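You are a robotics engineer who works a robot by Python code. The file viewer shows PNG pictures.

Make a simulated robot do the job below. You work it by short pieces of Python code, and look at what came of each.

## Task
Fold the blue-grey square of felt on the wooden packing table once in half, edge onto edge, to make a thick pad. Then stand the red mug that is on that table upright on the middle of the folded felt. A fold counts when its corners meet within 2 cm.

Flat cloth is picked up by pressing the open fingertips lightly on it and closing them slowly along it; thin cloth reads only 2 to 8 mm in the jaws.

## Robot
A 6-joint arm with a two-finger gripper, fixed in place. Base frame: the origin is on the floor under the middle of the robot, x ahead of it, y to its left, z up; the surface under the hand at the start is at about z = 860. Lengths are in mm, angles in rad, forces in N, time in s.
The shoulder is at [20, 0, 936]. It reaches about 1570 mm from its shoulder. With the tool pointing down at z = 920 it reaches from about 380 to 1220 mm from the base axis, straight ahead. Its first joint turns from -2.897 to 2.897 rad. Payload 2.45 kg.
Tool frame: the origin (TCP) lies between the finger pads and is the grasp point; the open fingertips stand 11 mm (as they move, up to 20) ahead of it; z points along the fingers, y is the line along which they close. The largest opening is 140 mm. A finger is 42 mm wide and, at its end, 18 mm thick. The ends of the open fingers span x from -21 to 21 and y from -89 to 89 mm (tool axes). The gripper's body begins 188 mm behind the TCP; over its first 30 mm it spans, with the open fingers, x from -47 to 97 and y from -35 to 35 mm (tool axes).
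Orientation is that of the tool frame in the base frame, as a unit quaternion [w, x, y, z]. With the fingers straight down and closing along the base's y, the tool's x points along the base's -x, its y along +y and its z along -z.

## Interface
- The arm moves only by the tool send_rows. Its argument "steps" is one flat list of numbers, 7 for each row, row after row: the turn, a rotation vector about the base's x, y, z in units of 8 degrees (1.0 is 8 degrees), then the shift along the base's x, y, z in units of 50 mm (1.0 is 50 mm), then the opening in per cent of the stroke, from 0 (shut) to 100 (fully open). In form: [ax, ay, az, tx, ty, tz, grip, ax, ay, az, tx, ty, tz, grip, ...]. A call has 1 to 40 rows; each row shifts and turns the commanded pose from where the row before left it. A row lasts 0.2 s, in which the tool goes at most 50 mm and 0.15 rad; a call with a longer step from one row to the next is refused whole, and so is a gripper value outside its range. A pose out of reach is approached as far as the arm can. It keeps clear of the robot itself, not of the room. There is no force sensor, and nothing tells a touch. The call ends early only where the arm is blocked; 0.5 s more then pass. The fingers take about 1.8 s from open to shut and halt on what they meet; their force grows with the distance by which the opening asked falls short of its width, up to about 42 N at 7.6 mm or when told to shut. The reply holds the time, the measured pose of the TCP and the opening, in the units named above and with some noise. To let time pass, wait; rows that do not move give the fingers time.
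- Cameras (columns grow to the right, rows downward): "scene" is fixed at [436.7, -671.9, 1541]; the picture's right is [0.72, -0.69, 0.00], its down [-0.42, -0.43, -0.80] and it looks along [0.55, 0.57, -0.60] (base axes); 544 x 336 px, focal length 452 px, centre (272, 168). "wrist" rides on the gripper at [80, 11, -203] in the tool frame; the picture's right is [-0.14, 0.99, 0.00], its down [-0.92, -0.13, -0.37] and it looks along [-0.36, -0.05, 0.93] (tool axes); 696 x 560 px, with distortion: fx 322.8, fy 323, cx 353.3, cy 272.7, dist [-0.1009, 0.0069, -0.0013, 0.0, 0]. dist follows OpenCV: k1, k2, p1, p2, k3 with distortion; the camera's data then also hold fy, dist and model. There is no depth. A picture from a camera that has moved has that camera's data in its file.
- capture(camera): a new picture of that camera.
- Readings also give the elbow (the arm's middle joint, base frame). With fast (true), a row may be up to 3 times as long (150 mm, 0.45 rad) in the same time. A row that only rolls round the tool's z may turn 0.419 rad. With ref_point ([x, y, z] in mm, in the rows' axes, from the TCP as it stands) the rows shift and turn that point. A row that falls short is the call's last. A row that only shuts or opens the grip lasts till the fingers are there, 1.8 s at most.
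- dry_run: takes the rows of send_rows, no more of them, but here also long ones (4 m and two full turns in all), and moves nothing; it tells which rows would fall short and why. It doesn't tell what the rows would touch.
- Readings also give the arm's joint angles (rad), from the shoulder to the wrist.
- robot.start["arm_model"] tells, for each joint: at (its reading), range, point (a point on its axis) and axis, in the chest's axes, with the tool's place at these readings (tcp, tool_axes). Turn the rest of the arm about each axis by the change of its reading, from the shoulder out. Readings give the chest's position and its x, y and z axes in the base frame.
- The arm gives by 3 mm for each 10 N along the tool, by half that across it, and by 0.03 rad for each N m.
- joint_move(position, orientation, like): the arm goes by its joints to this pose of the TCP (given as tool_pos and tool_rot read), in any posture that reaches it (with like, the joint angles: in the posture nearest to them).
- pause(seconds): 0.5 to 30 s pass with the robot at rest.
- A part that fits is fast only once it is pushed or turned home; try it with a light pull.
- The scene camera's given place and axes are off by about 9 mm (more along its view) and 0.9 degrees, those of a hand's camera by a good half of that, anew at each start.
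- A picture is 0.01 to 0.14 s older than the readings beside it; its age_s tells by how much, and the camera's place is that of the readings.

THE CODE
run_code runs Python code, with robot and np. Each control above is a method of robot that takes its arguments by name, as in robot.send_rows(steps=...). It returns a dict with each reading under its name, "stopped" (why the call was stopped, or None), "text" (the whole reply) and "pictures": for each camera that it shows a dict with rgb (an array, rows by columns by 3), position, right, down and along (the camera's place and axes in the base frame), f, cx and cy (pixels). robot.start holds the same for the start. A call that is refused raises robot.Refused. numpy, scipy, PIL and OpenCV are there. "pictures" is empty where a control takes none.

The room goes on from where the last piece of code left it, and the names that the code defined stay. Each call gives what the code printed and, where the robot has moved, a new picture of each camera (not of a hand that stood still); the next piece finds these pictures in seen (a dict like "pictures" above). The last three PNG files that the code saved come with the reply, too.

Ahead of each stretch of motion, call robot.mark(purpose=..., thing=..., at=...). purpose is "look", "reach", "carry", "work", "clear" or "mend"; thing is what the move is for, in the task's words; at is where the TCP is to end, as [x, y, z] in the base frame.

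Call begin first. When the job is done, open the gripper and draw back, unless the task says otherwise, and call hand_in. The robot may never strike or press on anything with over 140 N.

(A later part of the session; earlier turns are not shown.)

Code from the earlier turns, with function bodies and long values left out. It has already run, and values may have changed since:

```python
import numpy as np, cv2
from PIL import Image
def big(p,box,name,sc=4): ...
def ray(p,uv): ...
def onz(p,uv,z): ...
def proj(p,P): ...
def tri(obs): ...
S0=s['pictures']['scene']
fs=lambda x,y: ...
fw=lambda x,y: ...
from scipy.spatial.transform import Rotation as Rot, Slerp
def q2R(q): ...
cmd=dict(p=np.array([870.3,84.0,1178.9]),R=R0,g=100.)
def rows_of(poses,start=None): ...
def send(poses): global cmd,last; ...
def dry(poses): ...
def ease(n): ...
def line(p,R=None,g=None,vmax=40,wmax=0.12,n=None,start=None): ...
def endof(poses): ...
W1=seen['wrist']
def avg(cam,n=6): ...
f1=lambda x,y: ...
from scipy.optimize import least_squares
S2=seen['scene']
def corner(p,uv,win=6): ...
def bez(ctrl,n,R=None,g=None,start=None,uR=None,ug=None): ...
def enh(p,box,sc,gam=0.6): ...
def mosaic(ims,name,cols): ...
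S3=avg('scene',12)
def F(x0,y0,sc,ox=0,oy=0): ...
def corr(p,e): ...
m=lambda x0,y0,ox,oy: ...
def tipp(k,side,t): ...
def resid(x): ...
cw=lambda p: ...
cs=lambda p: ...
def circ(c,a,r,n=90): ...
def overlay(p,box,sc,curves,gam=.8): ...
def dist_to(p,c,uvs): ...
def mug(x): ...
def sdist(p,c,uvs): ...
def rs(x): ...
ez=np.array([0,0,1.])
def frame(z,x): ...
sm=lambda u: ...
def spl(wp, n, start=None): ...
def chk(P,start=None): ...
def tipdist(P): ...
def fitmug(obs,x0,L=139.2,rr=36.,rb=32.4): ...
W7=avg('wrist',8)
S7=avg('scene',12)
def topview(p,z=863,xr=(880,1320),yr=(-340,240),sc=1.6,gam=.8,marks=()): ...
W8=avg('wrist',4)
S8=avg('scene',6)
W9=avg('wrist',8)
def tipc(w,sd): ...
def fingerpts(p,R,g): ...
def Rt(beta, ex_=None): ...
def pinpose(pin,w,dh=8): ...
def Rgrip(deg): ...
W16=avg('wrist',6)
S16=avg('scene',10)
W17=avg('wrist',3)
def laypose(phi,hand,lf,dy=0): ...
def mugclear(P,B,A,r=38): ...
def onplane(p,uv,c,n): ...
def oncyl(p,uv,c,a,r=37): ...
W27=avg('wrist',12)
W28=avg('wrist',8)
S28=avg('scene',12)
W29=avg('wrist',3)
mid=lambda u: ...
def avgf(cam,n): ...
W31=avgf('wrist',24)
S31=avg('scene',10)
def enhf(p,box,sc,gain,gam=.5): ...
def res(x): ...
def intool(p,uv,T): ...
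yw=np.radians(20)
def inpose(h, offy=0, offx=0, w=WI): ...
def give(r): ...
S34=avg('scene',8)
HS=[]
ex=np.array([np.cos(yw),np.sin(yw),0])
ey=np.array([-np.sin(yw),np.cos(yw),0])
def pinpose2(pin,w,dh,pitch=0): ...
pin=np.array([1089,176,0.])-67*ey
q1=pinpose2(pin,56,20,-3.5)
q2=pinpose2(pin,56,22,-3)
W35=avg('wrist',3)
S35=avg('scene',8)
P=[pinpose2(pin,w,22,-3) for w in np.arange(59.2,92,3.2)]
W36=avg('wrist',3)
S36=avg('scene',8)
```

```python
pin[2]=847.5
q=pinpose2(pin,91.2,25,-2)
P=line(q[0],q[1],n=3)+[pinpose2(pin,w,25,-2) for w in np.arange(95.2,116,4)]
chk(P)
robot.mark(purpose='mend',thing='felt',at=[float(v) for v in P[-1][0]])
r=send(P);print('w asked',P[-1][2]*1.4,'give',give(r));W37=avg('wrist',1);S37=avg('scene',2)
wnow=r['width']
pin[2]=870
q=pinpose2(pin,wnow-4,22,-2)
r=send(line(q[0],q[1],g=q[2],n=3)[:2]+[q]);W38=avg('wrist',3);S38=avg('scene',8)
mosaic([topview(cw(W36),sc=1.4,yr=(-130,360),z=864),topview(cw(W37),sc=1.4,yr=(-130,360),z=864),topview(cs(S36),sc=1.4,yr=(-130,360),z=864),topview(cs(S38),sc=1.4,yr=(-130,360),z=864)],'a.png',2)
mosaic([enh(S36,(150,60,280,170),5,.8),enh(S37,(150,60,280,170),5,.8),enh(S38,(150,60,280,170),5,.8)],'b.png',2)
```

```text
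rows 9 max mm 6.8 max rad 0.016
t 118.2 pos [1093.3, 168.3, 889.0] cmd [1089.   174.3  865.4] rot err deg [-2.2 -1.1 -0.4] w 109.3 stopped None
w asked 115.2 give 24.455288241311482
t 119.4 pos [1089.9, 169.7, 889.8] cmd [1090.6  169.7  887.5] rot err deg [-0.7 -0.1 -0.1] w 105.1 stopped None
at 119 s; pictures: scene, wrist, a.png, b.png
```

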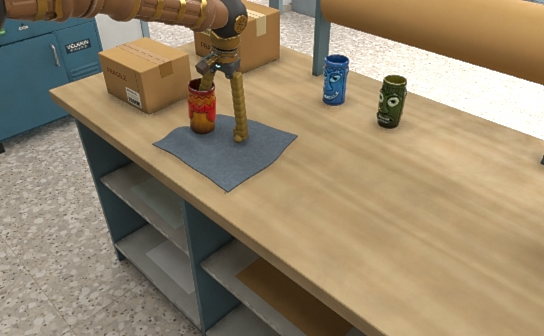

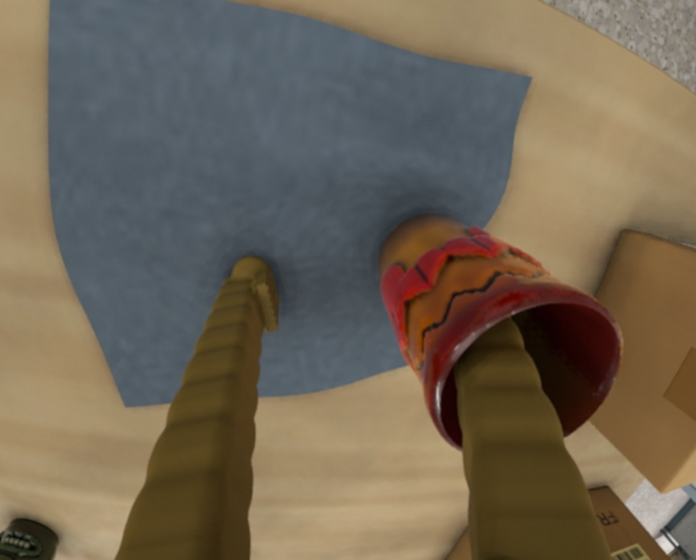

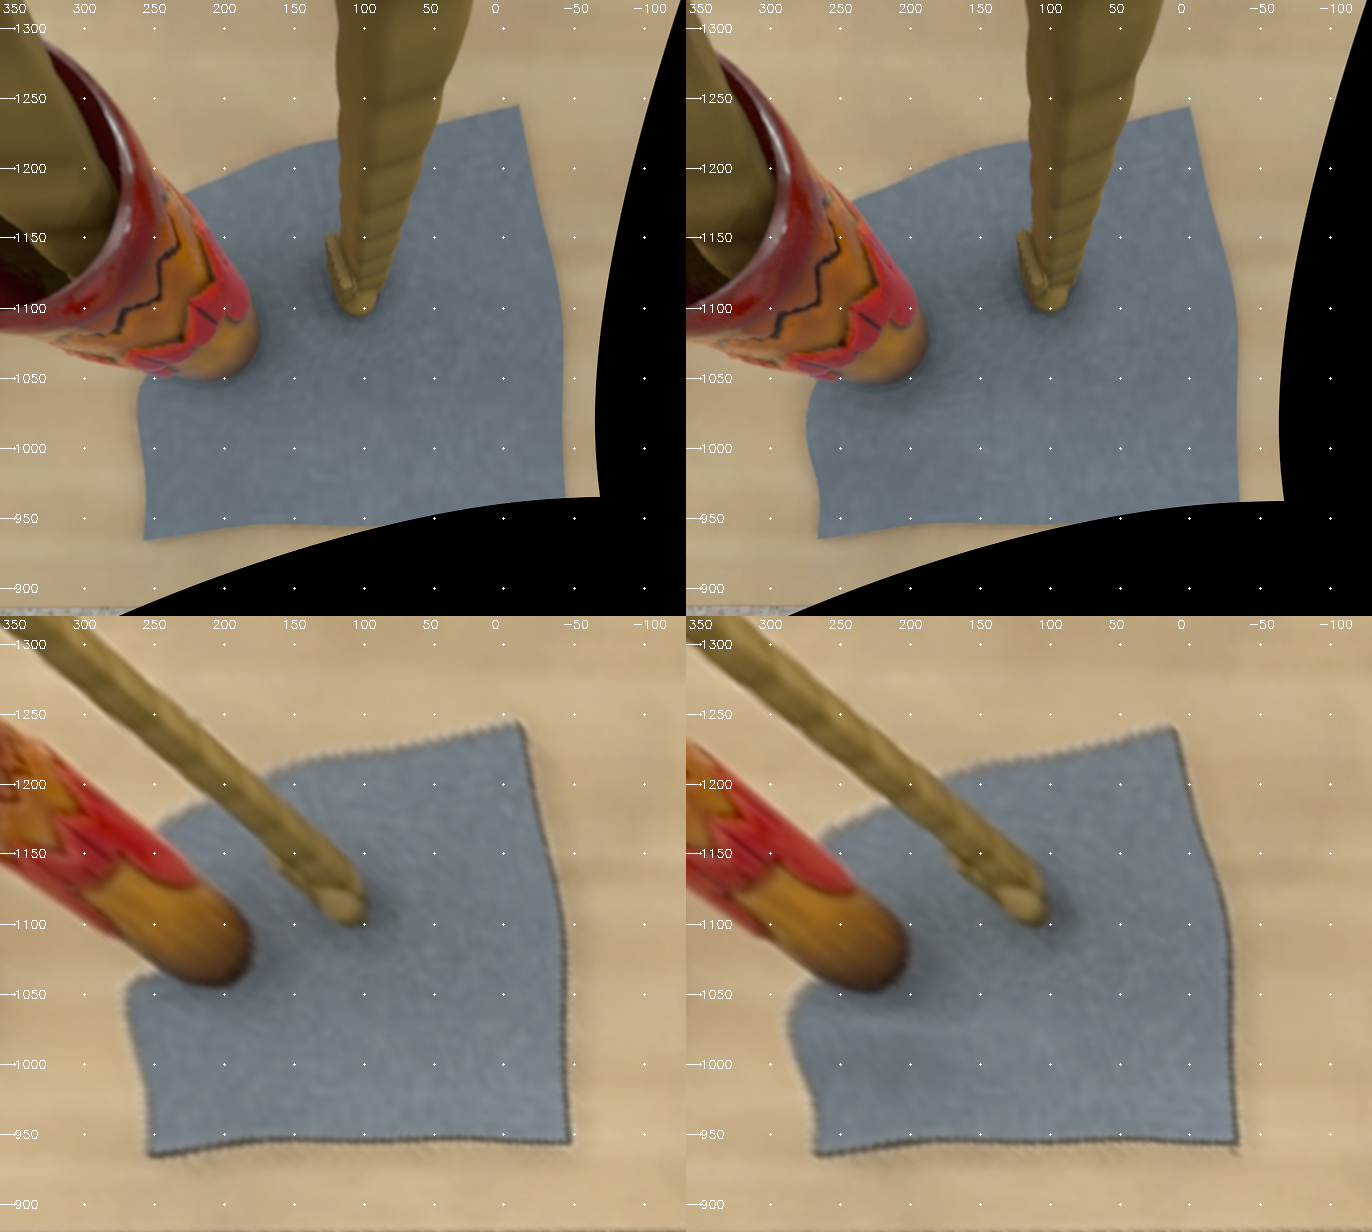

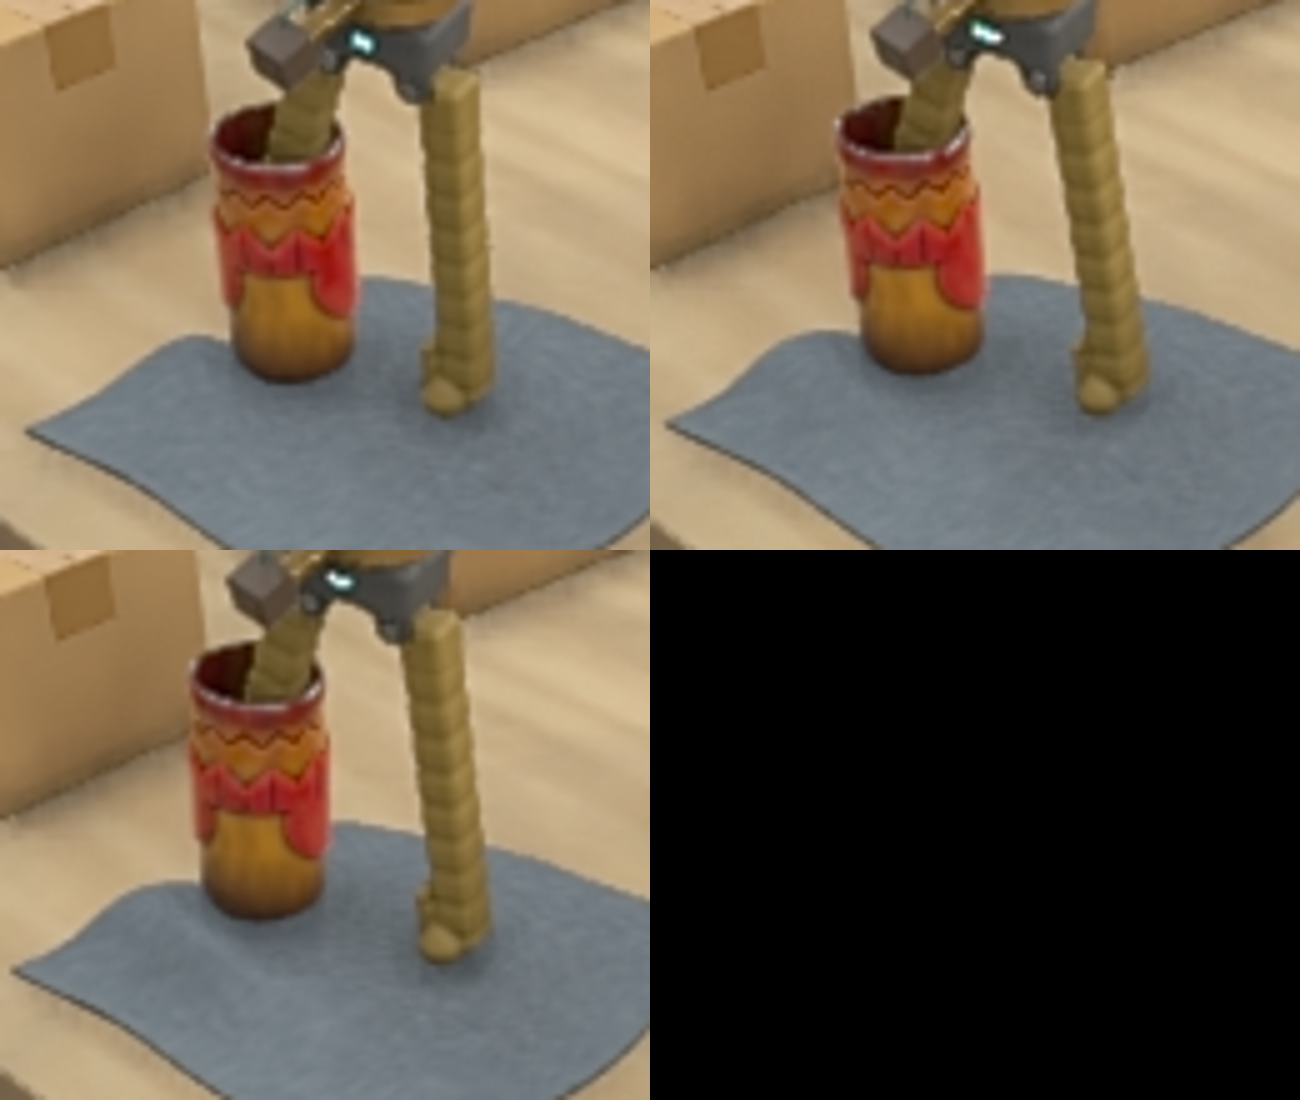

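```python
W38=avg('wrist',6);S38=avg('scene',12)
enh(W38,(360,190,640,470),4,.6).save('a.png');enh(S38,(165,65,245,145),12,.8).save('b.png')
```

```text
at 119 s; pictures: a.png, b.png
```

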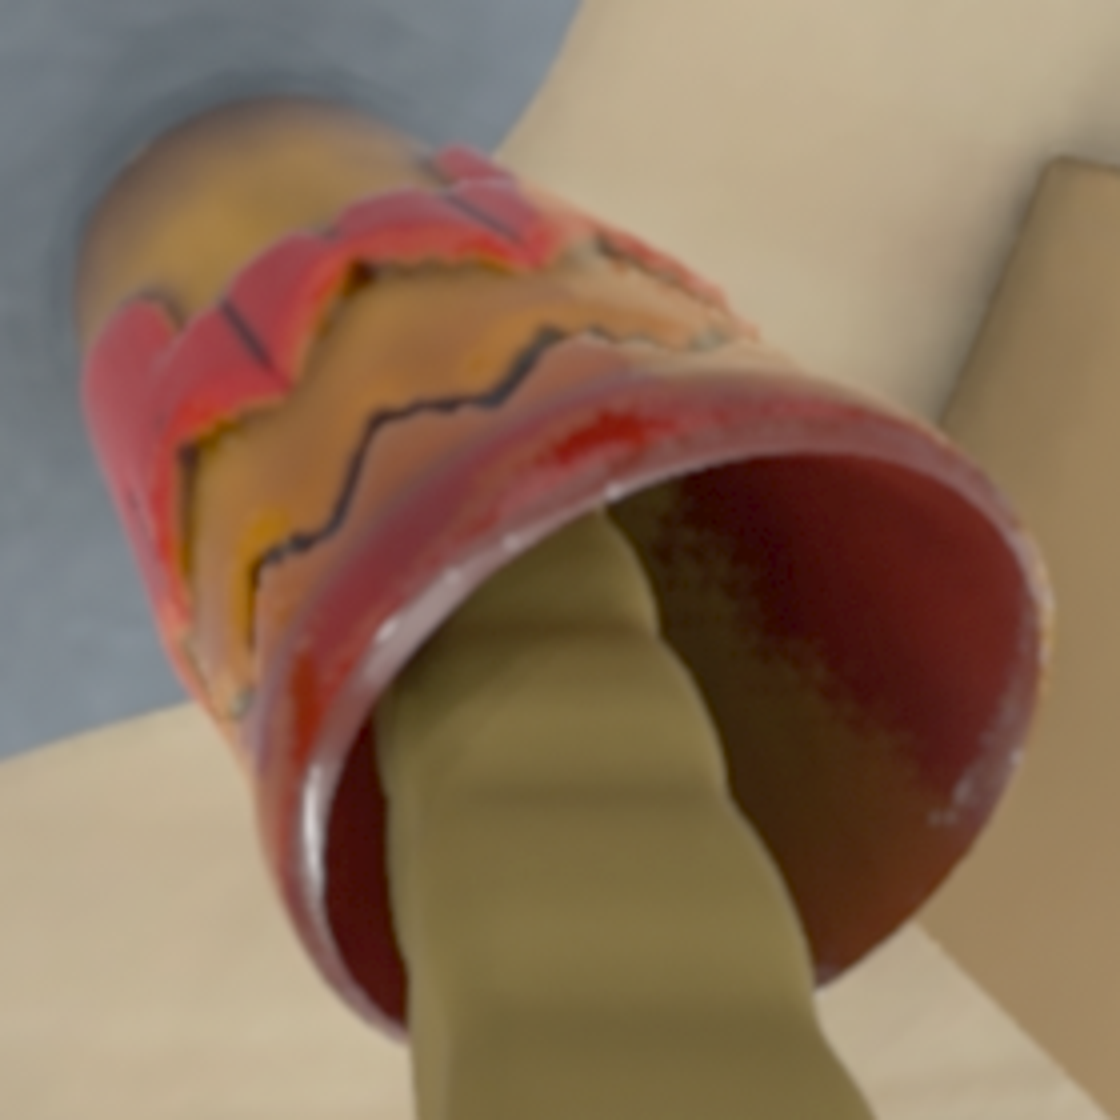

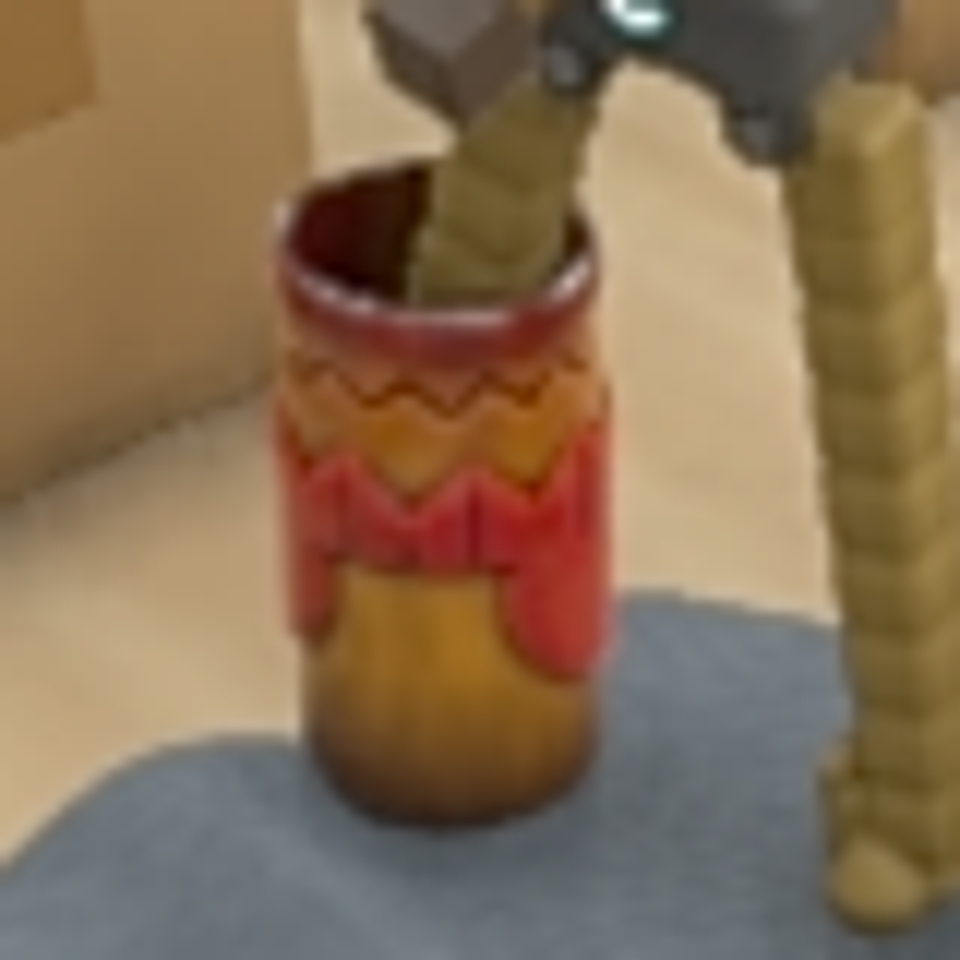

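```python
w38=F(360,190,4);s38=F(165,65,12);C38,CS38=cw(W38),cs(S38)
MB38,MA38=fitmug([(C38,'in',[w38(*v) for v in [(325,850),(370,700),(480,570),(640,485),(820,452),(960,505),(1025,620)]],1),
 (C38,'rim',[w38(*v) for v in [(1052,620),(1020,760),(940,900),(830,985),(400,1040),(320,960)]],1),
 (C38,'base',[w38(*v) for v in [(85,235),(150,145),(260,97),(350,108)]],1),
 (CS38,'base',[s38(*v) for v in [(320,770),(370,812),(445,828),(520,815),(580,770)]],2),
 (CS38,'rim',[s38(*v) for v in [(275,235),(315,185),(400,160),(598,255)]],2)],np.r_[1073,228,870,-.05,-.1,1])
A=MA38;BASE=MB38;Rin=frame(-A,-ex);ty=Rin.apply([0,1,0])
tipnow=cmd['p']+cmd['R'].apply(tipc(cmd['g']*1.4,1));print('tip',tipnow,(tipnow-BASE)@A,(tipnow-BASE)@ty,(tipnow-BASE)@ex)
# keep the inner finger on the axis while the hand narrows only a little
def inpose_w(h,w,offy=0):
    ang=np.arctan2(w/2+10-37,190);R=Rot.from_rotvec(Rin.apply([1,0,0])*ang)*Rin
    T=BASE+(h+9)*A+offy*ty;return (T-R.apply(tipc(w,1)),R,w/1.4)
w0=cmd['g']*1.4
a=inpose_w(50,w0,2);print('finger axis vs mug axis',np.degrees(np.arccos(np.clip(A@(a[1].apply(np.array([0,37,-180])-tipc(w0,1)))/np.linalg.norm(np.array([0,37,-180])-tipc(w0,1)),-1,1))))
print('outer tip z',(a[0]+a[1].apply(tipc(w0,-1)))[2])
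cam=BASE+A*(1235-BASE[2])/A[2];print(cam)
```

```text
base [1074.2  225.   872.2] axis [0.006, -0.115, 0.993] elev 83.4 rin 32.2 [ 0.   0.1  0.5  1.2 -0.7 -0.2 -0.7  0.  -0.9 -1.1  2.1  0.9 -0.4 -2.5
  2.1  0.2  0.2  1.3 -1.3 -1.7 -1.6 -1.7 -0.9 -0.9 -0.7 -0.6 -0.5  0.4]
tip [1069.   228.7  892. ] 19.150372164428763 7.441876936902818 -3.63907603927789
finger axis vs mug axis 0.13736784044592074
outer tip z 934.0466961857921
[1076.5  183.  1235. ]
at 119 s; pictures: none, as the robot has not moved
```

```python
b=inpose_w(163,w0,0)
Rl=Rt(0);cam=BASE+A*(1250-BASE[2])/A[2];look=cam-Rl.apply([80,11,-203])
P=spl([(0.25,a[0],a[1],a[2]),(0.68,b[0],b[1],b[2]),(1,look,Rl,b[2])],16);chk(P)
robot.mark(purpose='look',thing='red mug',at=[float(v) for v in look])
r=send(P)
W39=avgf('wrist',24);S39=avg('scene',10);T39=last
uv=proj(cw(W39),BASE)[0].astype(int);print(uv)
mosaic([enhf(W31,(350,145,425,220),9,3.5,.7),enhf(W39,(uv[0]-37,uv[1]-37,uv[0]+38,uv[1]+38),9,3.5,.7)],'a.png',2)
topview(cw(W39),sc=2,yr=(-100,360),z=864).save('b.png')
```

```text
rows 16 max mm 22.8 max rad 0.069
t 123.1 pos [1155.8, 197.8, 1045.5] cmd [1155.6  198.3 1047. ] rot err deg [-0.  -0.  -0.3] w 105.1 stopped None
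[392 155]
at 123 s; pictures: scene, wrist, a.png, b.png
```

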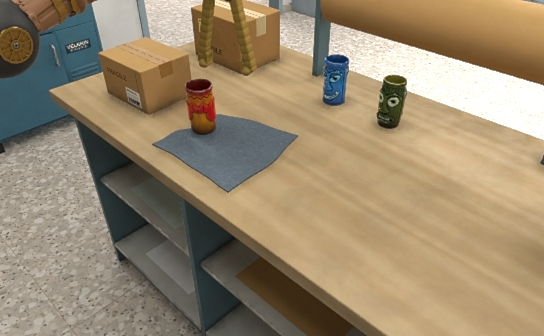

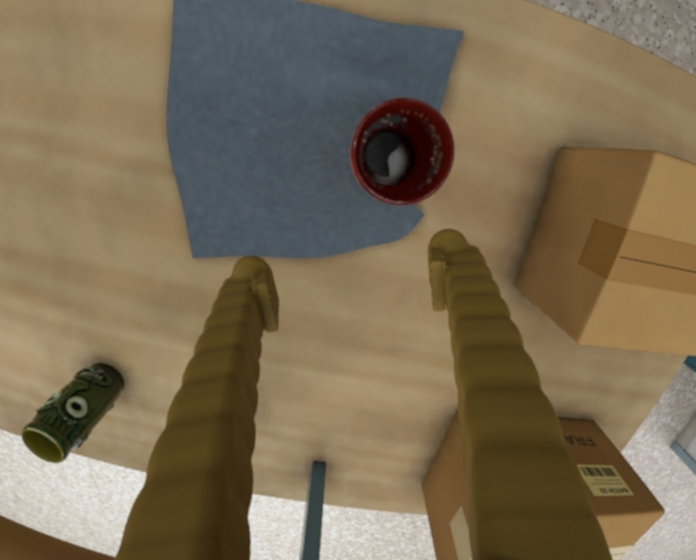

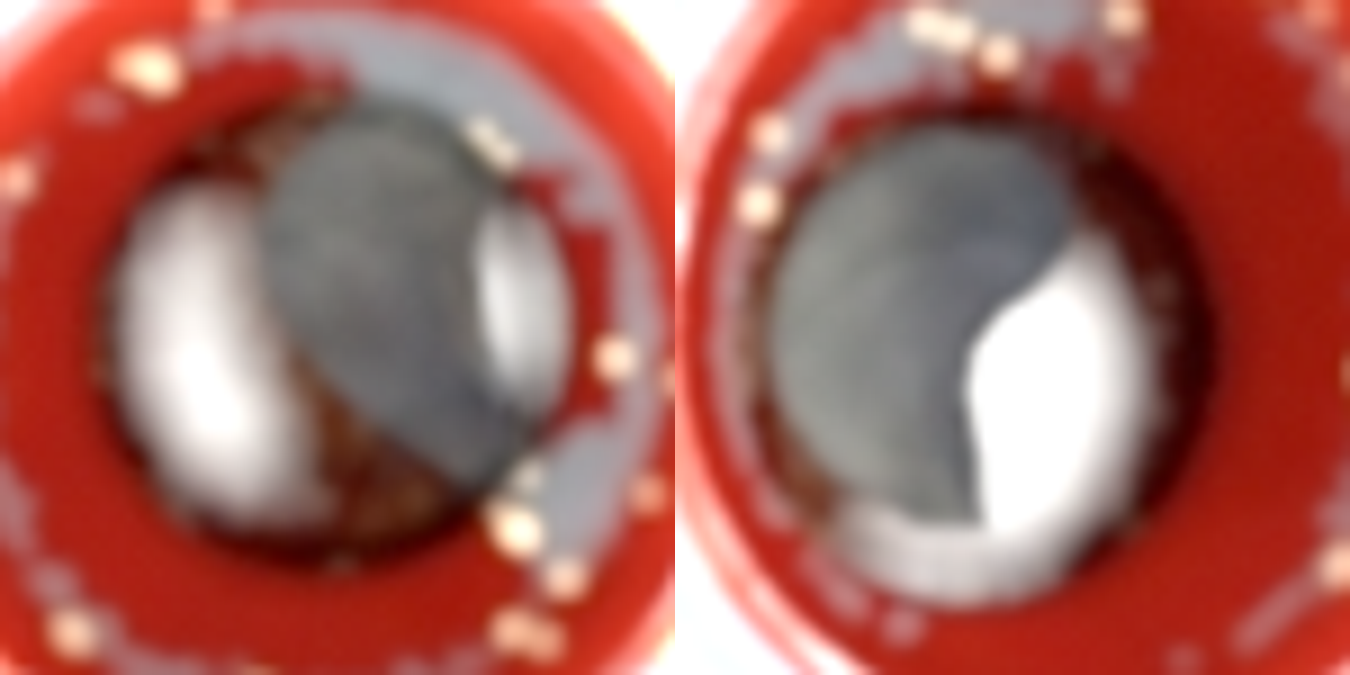

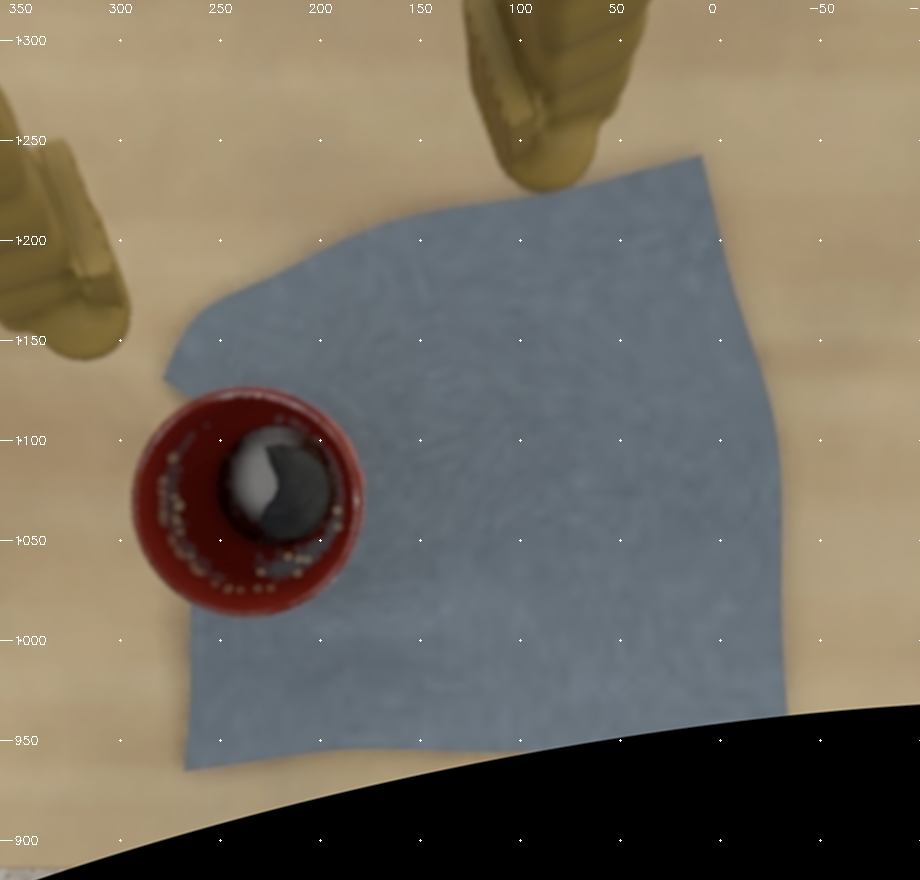

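```python
C39=cw(W39)
hsv=W39['f32'];m=((hsv[...,0]>1.25*hsv[...,2])&(hsv[...,0]>1.5*hsv[...,1])&(hsv[...,0]>25)).astype(np.uint8);m[:90]=0;m[215:]=0;m[:,:340]=0;m[:,465:]=0
hull=cv2.convexHull(np.argwhere(m)[:,::-1].astype(np.int32))[:,0]
def res(x): return [np.linalg.norm(onz(C39,uv,x[2])[:2]-x[:2])-35.7 for uv in hull]
o=least_squares(res,[1075,215,1008]);RIM=o.x;print('rim',RIM,np.abs(o.fun).max())
bc=onz(C39,F(uv[0]-37,uv[1]-37,9,675)(985,358),876);print('bottom',bc)
A=(RIM-bc)/np.linalg.norm(RIM-bc);BASE=RIM-139*A;print(A.round(3).tolist(),BASE)
yaw2=np.radians(3);ah=np.array([-np.sin(yaw2),np.cos(yaw2),0]);side=np.cross(ah,ez)
G4=BASE+76*A
lx=np.degrees(np.arcsin(A@side));ly=np.degrees(np.arcsin(A@ah));print('lean',lx,ly)
Rg4=Rot.from_rotvec(ah*np.radians(lx))*Rgrip(42);zg=Rg4.apply([0,0,1])
mid=lambda u:Slerp([0,1],Rot.concatenate([cmd['R'],Rg4]))(u)
P=spl([(0.35,np.array([1105,250,1066.]),mid(0.45),82),(0.66,G4-125*zg+[0,0,4],mid(0.95),82),(1,G4,Rg4,80)],24)
chk(P);print(mugclear(P,BASE,A))
def boxclear(P):
    lo=np.array([1003,412,860]);hi=np.array([1196,640,1000]);out=[]
    for p,R,g in P:
        pts=[[x,y,z] for x in(-50,50) for y in(-55,55) for z in(-185,-250)]+[[110,0,-200],[100,25,-180],[100,-25,-180]]
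        T=np.vstack([p+R.apply(pts),fingerpts(p,R,g)]);d=np.linalg.norm(T-np.clip(T,lo,hi),axis=1).min()
        Wc=p+R.apply([0,0,-320]);out.append(min(d,np.linalg.norm(Wc-np.clip(Wc,lo,hi))-75))
    return np.array(out)
print(boxclear(P));dry(P)
```

```text
rim [1072.1  215.1 1007. ] 0.8421557077476365
bottom [1076.7  221.5  876. ]
[-0.035, -0.049, 0.998] [1077.   221.9  868.2]
lean -2.1530248485489523 -2.6774522523122846
rows 24 max mm 22.4 max rad 0.122
[28.1 27.3 27.2 28.4 31.  34.8 39.2 43.4 46.7 50.4 54.4 58.3 58.4 58.6
 58.7 57.2 50.8 40.6 31.2 23.7 18.7 17.1 14.9 13.7]
[155.2 152.1 147.7 142.7 137.6 133.  129.1 125.9 123.2 120.  116.2 112.
 108.3 103.9 100.2  96.8  95.3  94.6  94.2  88.8  73.3  63.5  59.3  58.5]
every row is in reach
at 123 s; pictures: scene, wrist
```

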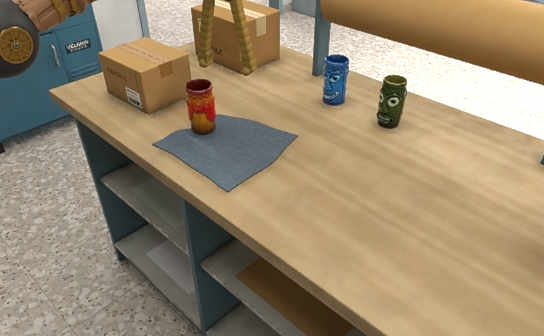

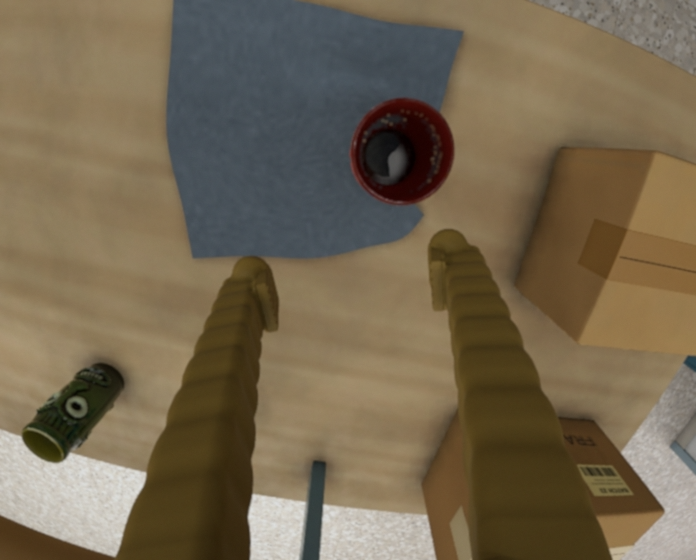

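```python
robot.mark(purpose='mend',thing='red mug',at=[float(v) for v in G4])
r=send(P)
W40=avgf('wrist',10);S40=avg('scene',6)
enh(W40,(200,130,500,430),4,.55).save('a.png')
```

```text
t 128.4 pos [1074.8, 217.4, 943.8] cmd [1074.3  218.2  944.1] rot err deg [-0.1 -0.2 -0.3] w 112.1 stopped None
at 128 s; pictures: scene, wrist, a.png
```

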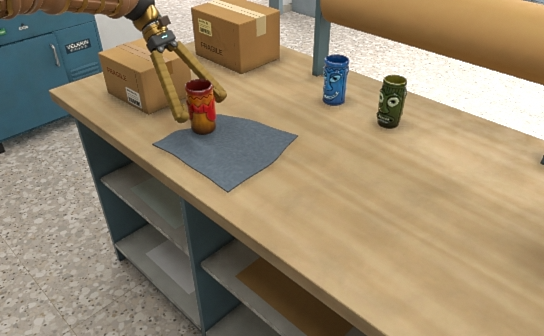

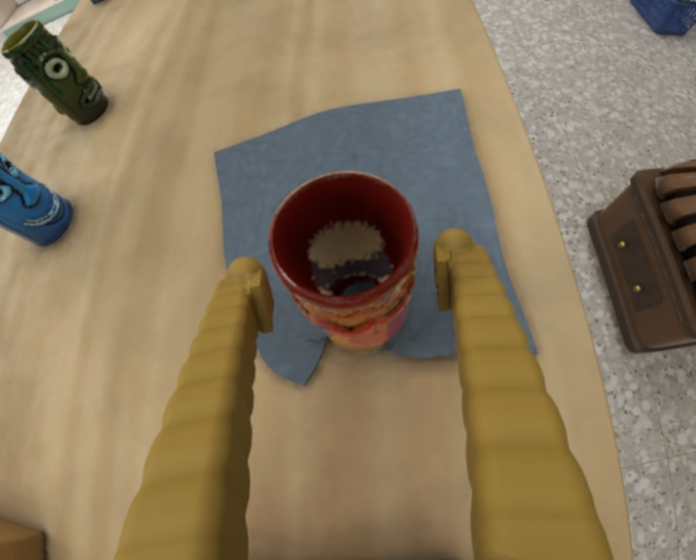

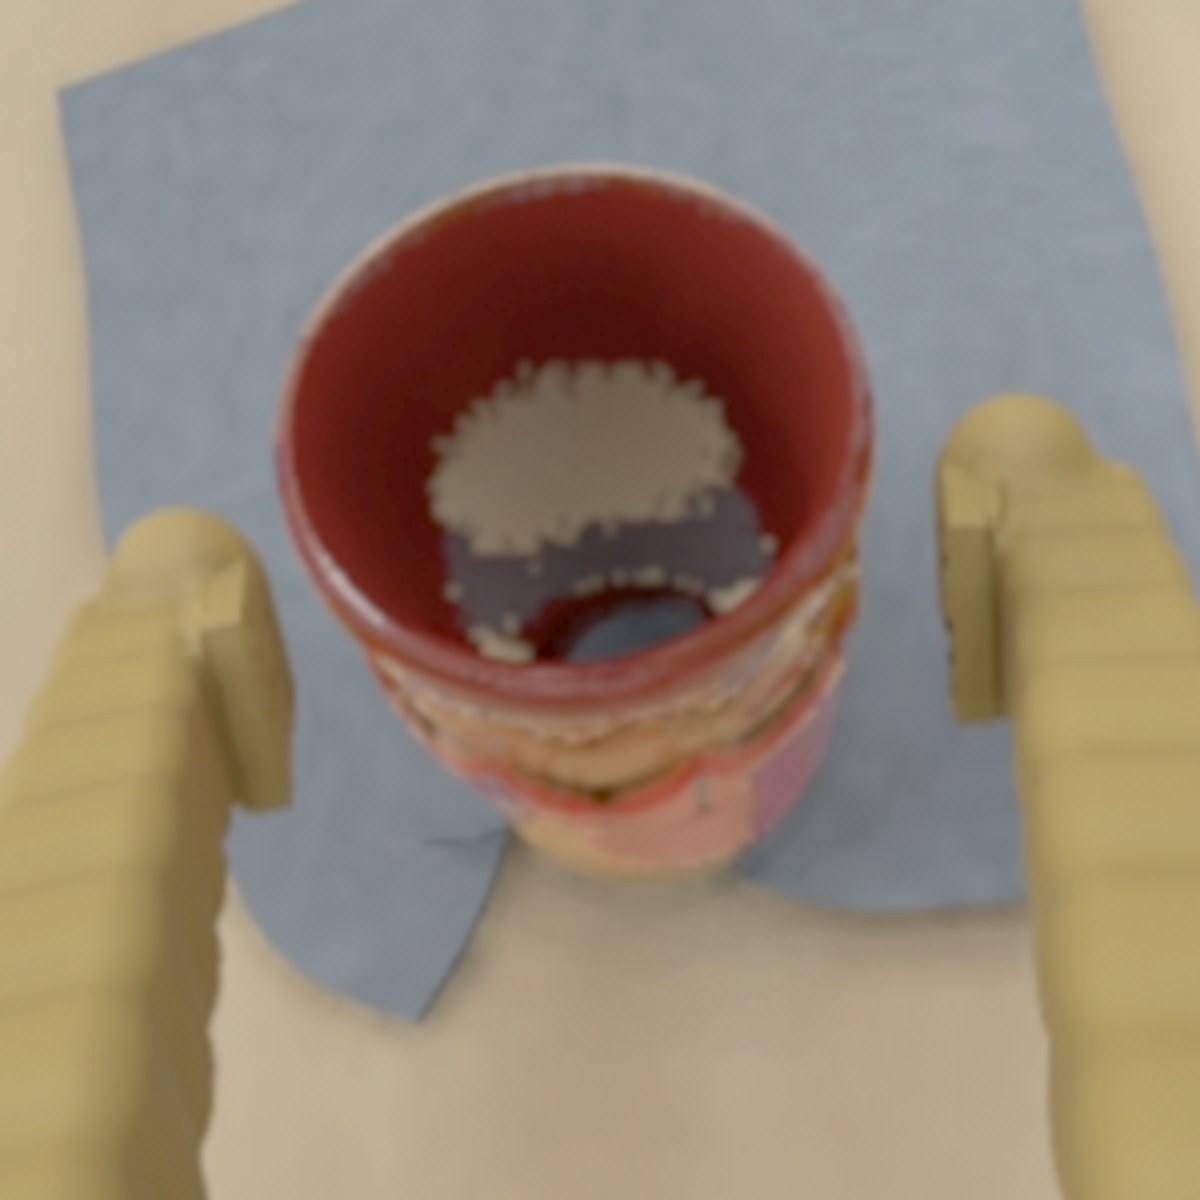

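```python
r=send([(cmd['p'],cmd['R'],0)])
p0=cmd['p'].copy();Rs=cmd['R'];B0=BASE.copy()
Rfin=Rgrip(42-(90-2.7)-2);dRf=(Rfin*Rs.inv()).as_rotvec()
P=[]
for u in ease(21):
    dR=Rot.from_rotvec(dRf*u);th=np.radians(2.7+89.3*u)
    B=B0-ah*(32*(1-np.cos(th)))*0.6;B[2]=868+34*np.sin(th)+6*sm(u*3)
    P.append((B+dR.apply(p0-B0),dR*Rs,0))
chk(P);print(P[-1][0],dR.apply(A));dry(P)
robot.mark(purpose='mend',thing='red mug',at=[float(v) for v in P[-1][0]])
r=send(P)
W41=avgf('wrist',12);S41=avg('scene',12);T41=last
enhf(W41,(230,130,480,420),4,1.8,.6).save('a.png')
enh(S41,(145,70,305,200),7,.8).save('b.png')
```

```text
t 130.0 pos [1074.9, 217.3, 943.7] cmd [1074.3  218.2  944.1] rot err deg [-0.1 -0.3 -0.1] w 77.3 stopped None
rows 21 max mm 8.5 max rad 0.116
[1082.   126.2  905.4] [ 0.1 -1.  -0. ]
every row is in reach
t 134.6 pos [1083.1, 127.3, 905.5] cmd [1082.   126.2  905.4] rot err deg [-0.4 -0.1 -0.3] w 77.3 stopped None
at 135 s; pictures: scene, wrist, a.png, b.png
```

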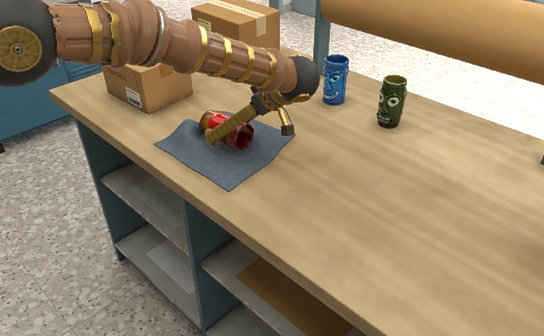

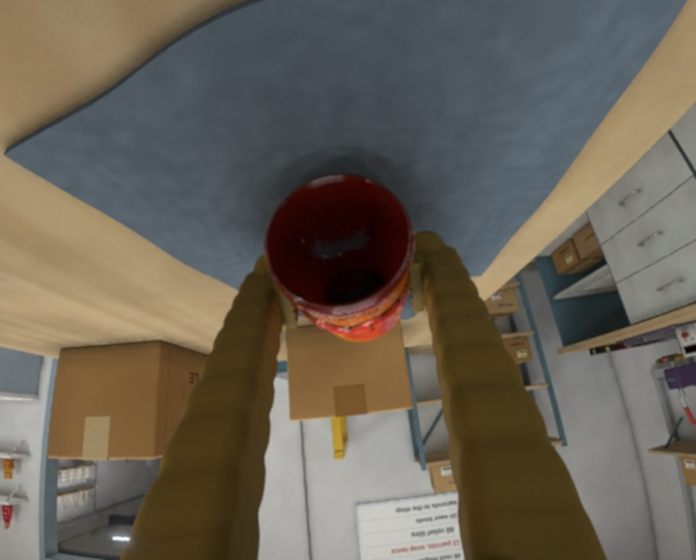

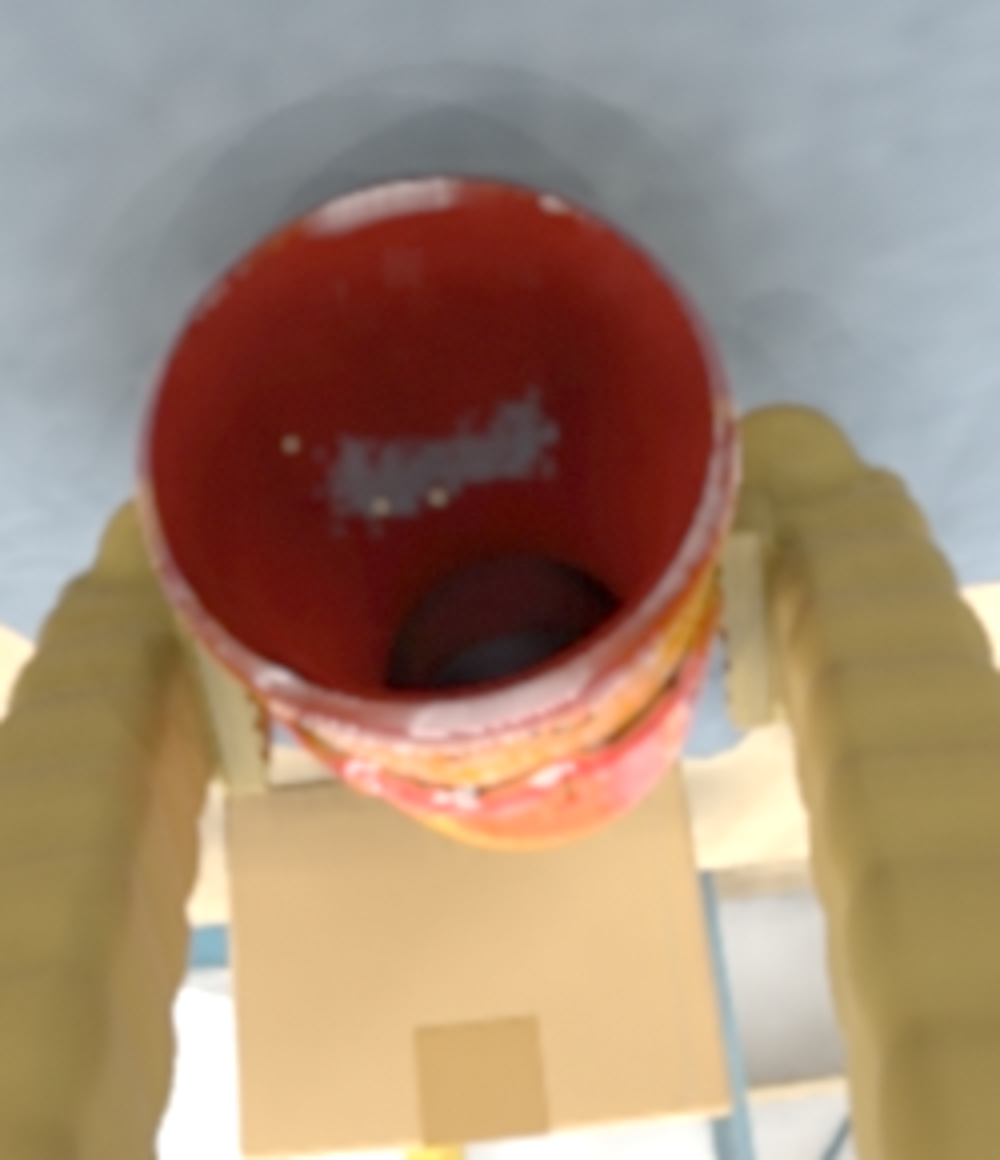

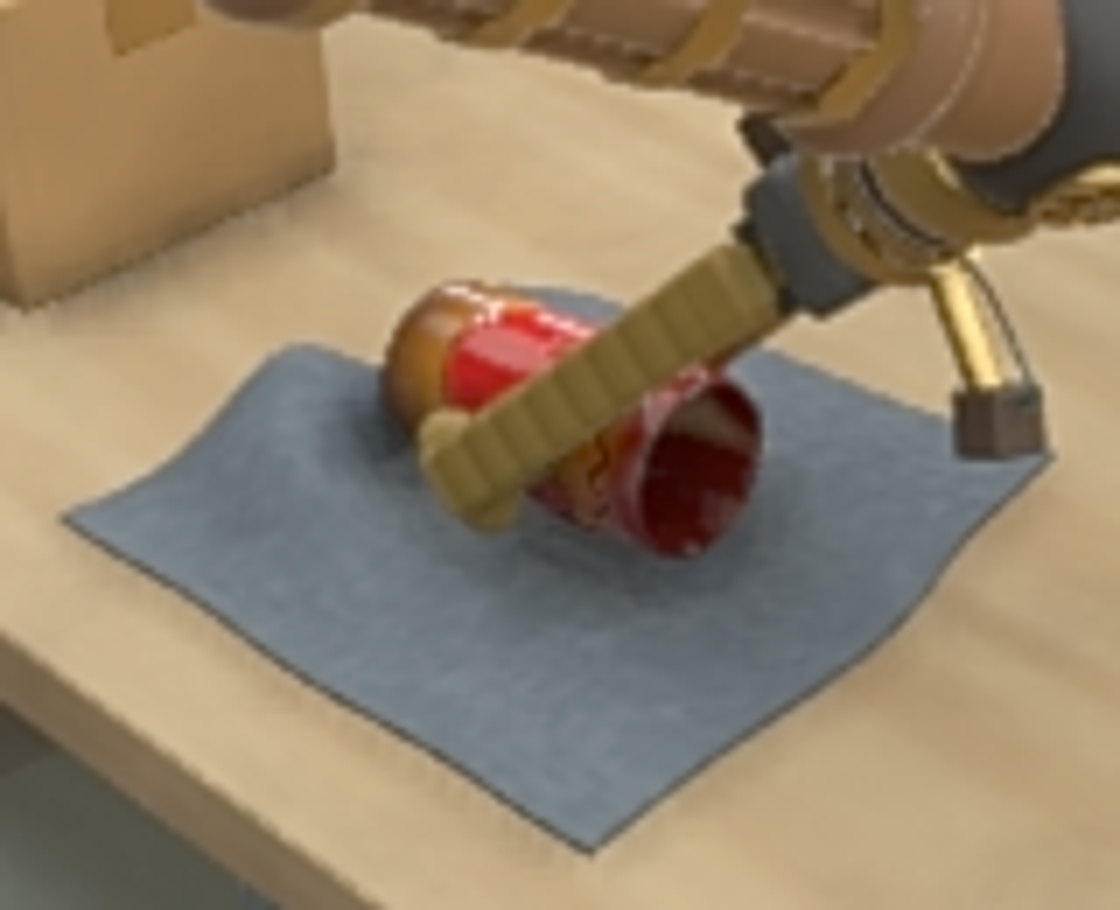

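```python
import inspect
S=avgf('scene',16);W=avgf('wrist',16)
Image.fromarray(S['rgb']).resize((1088,672),Image.BICUBIC).save('s.png')
enhf(W,(0,0,696,560),2,1.3,.6).save('w.png')
u=proj(cs(S),np.array([[1082,130,900.]]))[0];print(u)
enhf(S,(int(u[0])-80,int(u[1])-60,int(u[0])+100,int(u[1])+70),6,1.2,.7).save('s2.png')
```

```text
[225.4 130.4]
at 135 s; pictures: s.png, w.png, s2.png
```

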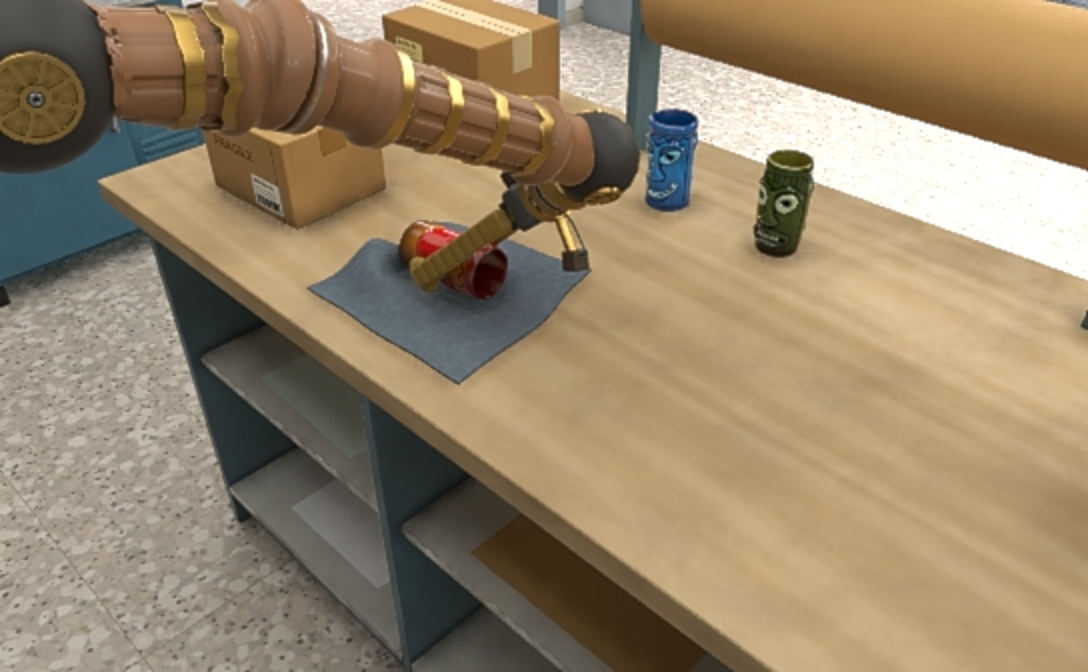

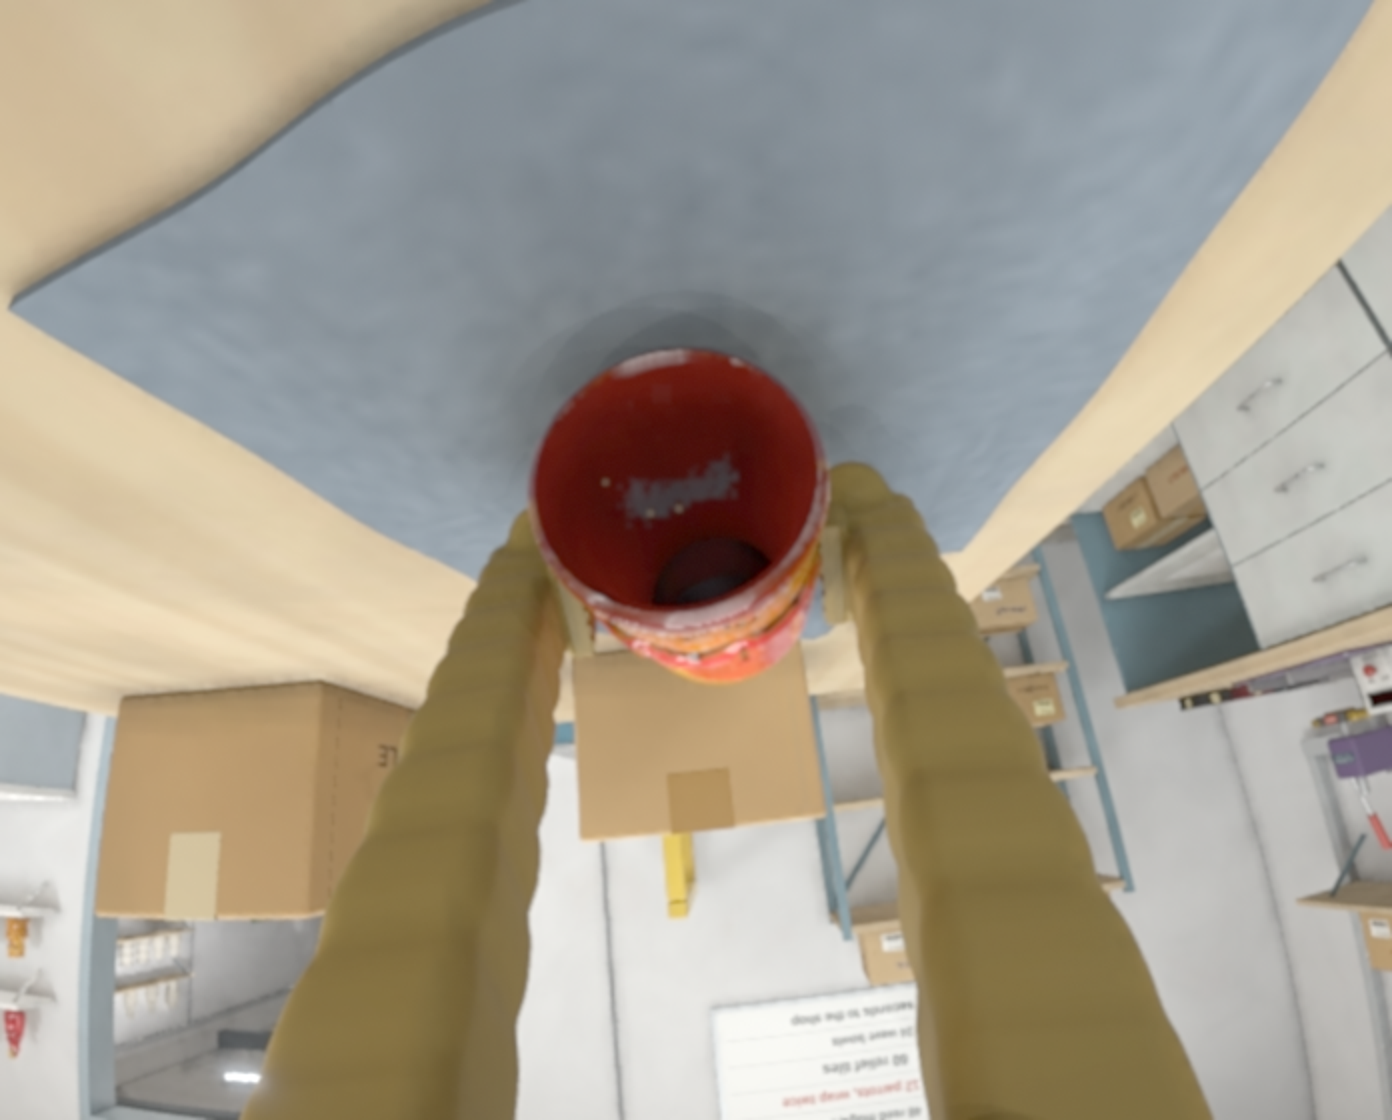

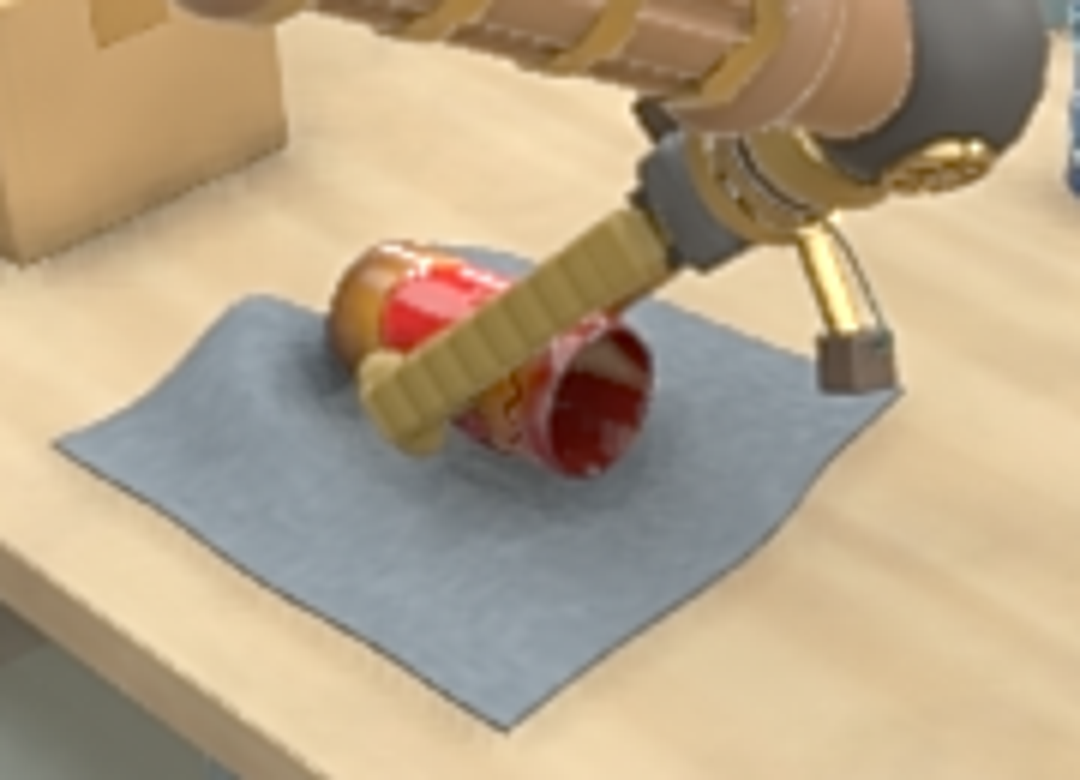

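```python
names=[k for k,v in globals().items() if isinstance(v,dict) and 'rgb' in v and 'position' in v]
def crop3(p,P,half,sc,gam=.5,gain=1.5):
    u=proj(cw(p),np.array([P],float))[0];u=u.astype(int)
    a=p['f32'] if 'f32' in p else p['rgb'].astype(float)
    a=cv2.getRectSubPix(a.astype(np.float32),(2*half,2*half),(float(u[0]),float(u[1])))
    a=(np.clip(a/255*gain,0,1)**gam*255).astype(np.uint8)
    return Image.fromarray(a).resize((2*half*sc,2*half*sc),Image.BICUBIC)
ims=[crop3(W1,(1098,-55,960),50,6),crop3(W31,(1085,180,960),50,6),crop3(W39,(1077,215,960),50,6),crop3(W28,(1083,180,930),100,3),crop3(W29,(1083,180,930),100,3),crop3(W41,(1083,130,905),100,3)]
mosaic(ims,'a.png',3)
mosaic([Image.fromarray(x['rgb']) for x in (W7,W8,W9,W16,W17,W27)],'b.png',3)
ims=[enh(x,(170,70,350,230),3,.7) for x in (S0,S2,S3,S7,S8,S16,S28,S31,S39)]
mosaic(ims,'c.png',3)
```

```text
at 135 s; pictures: a.png, c.png
```

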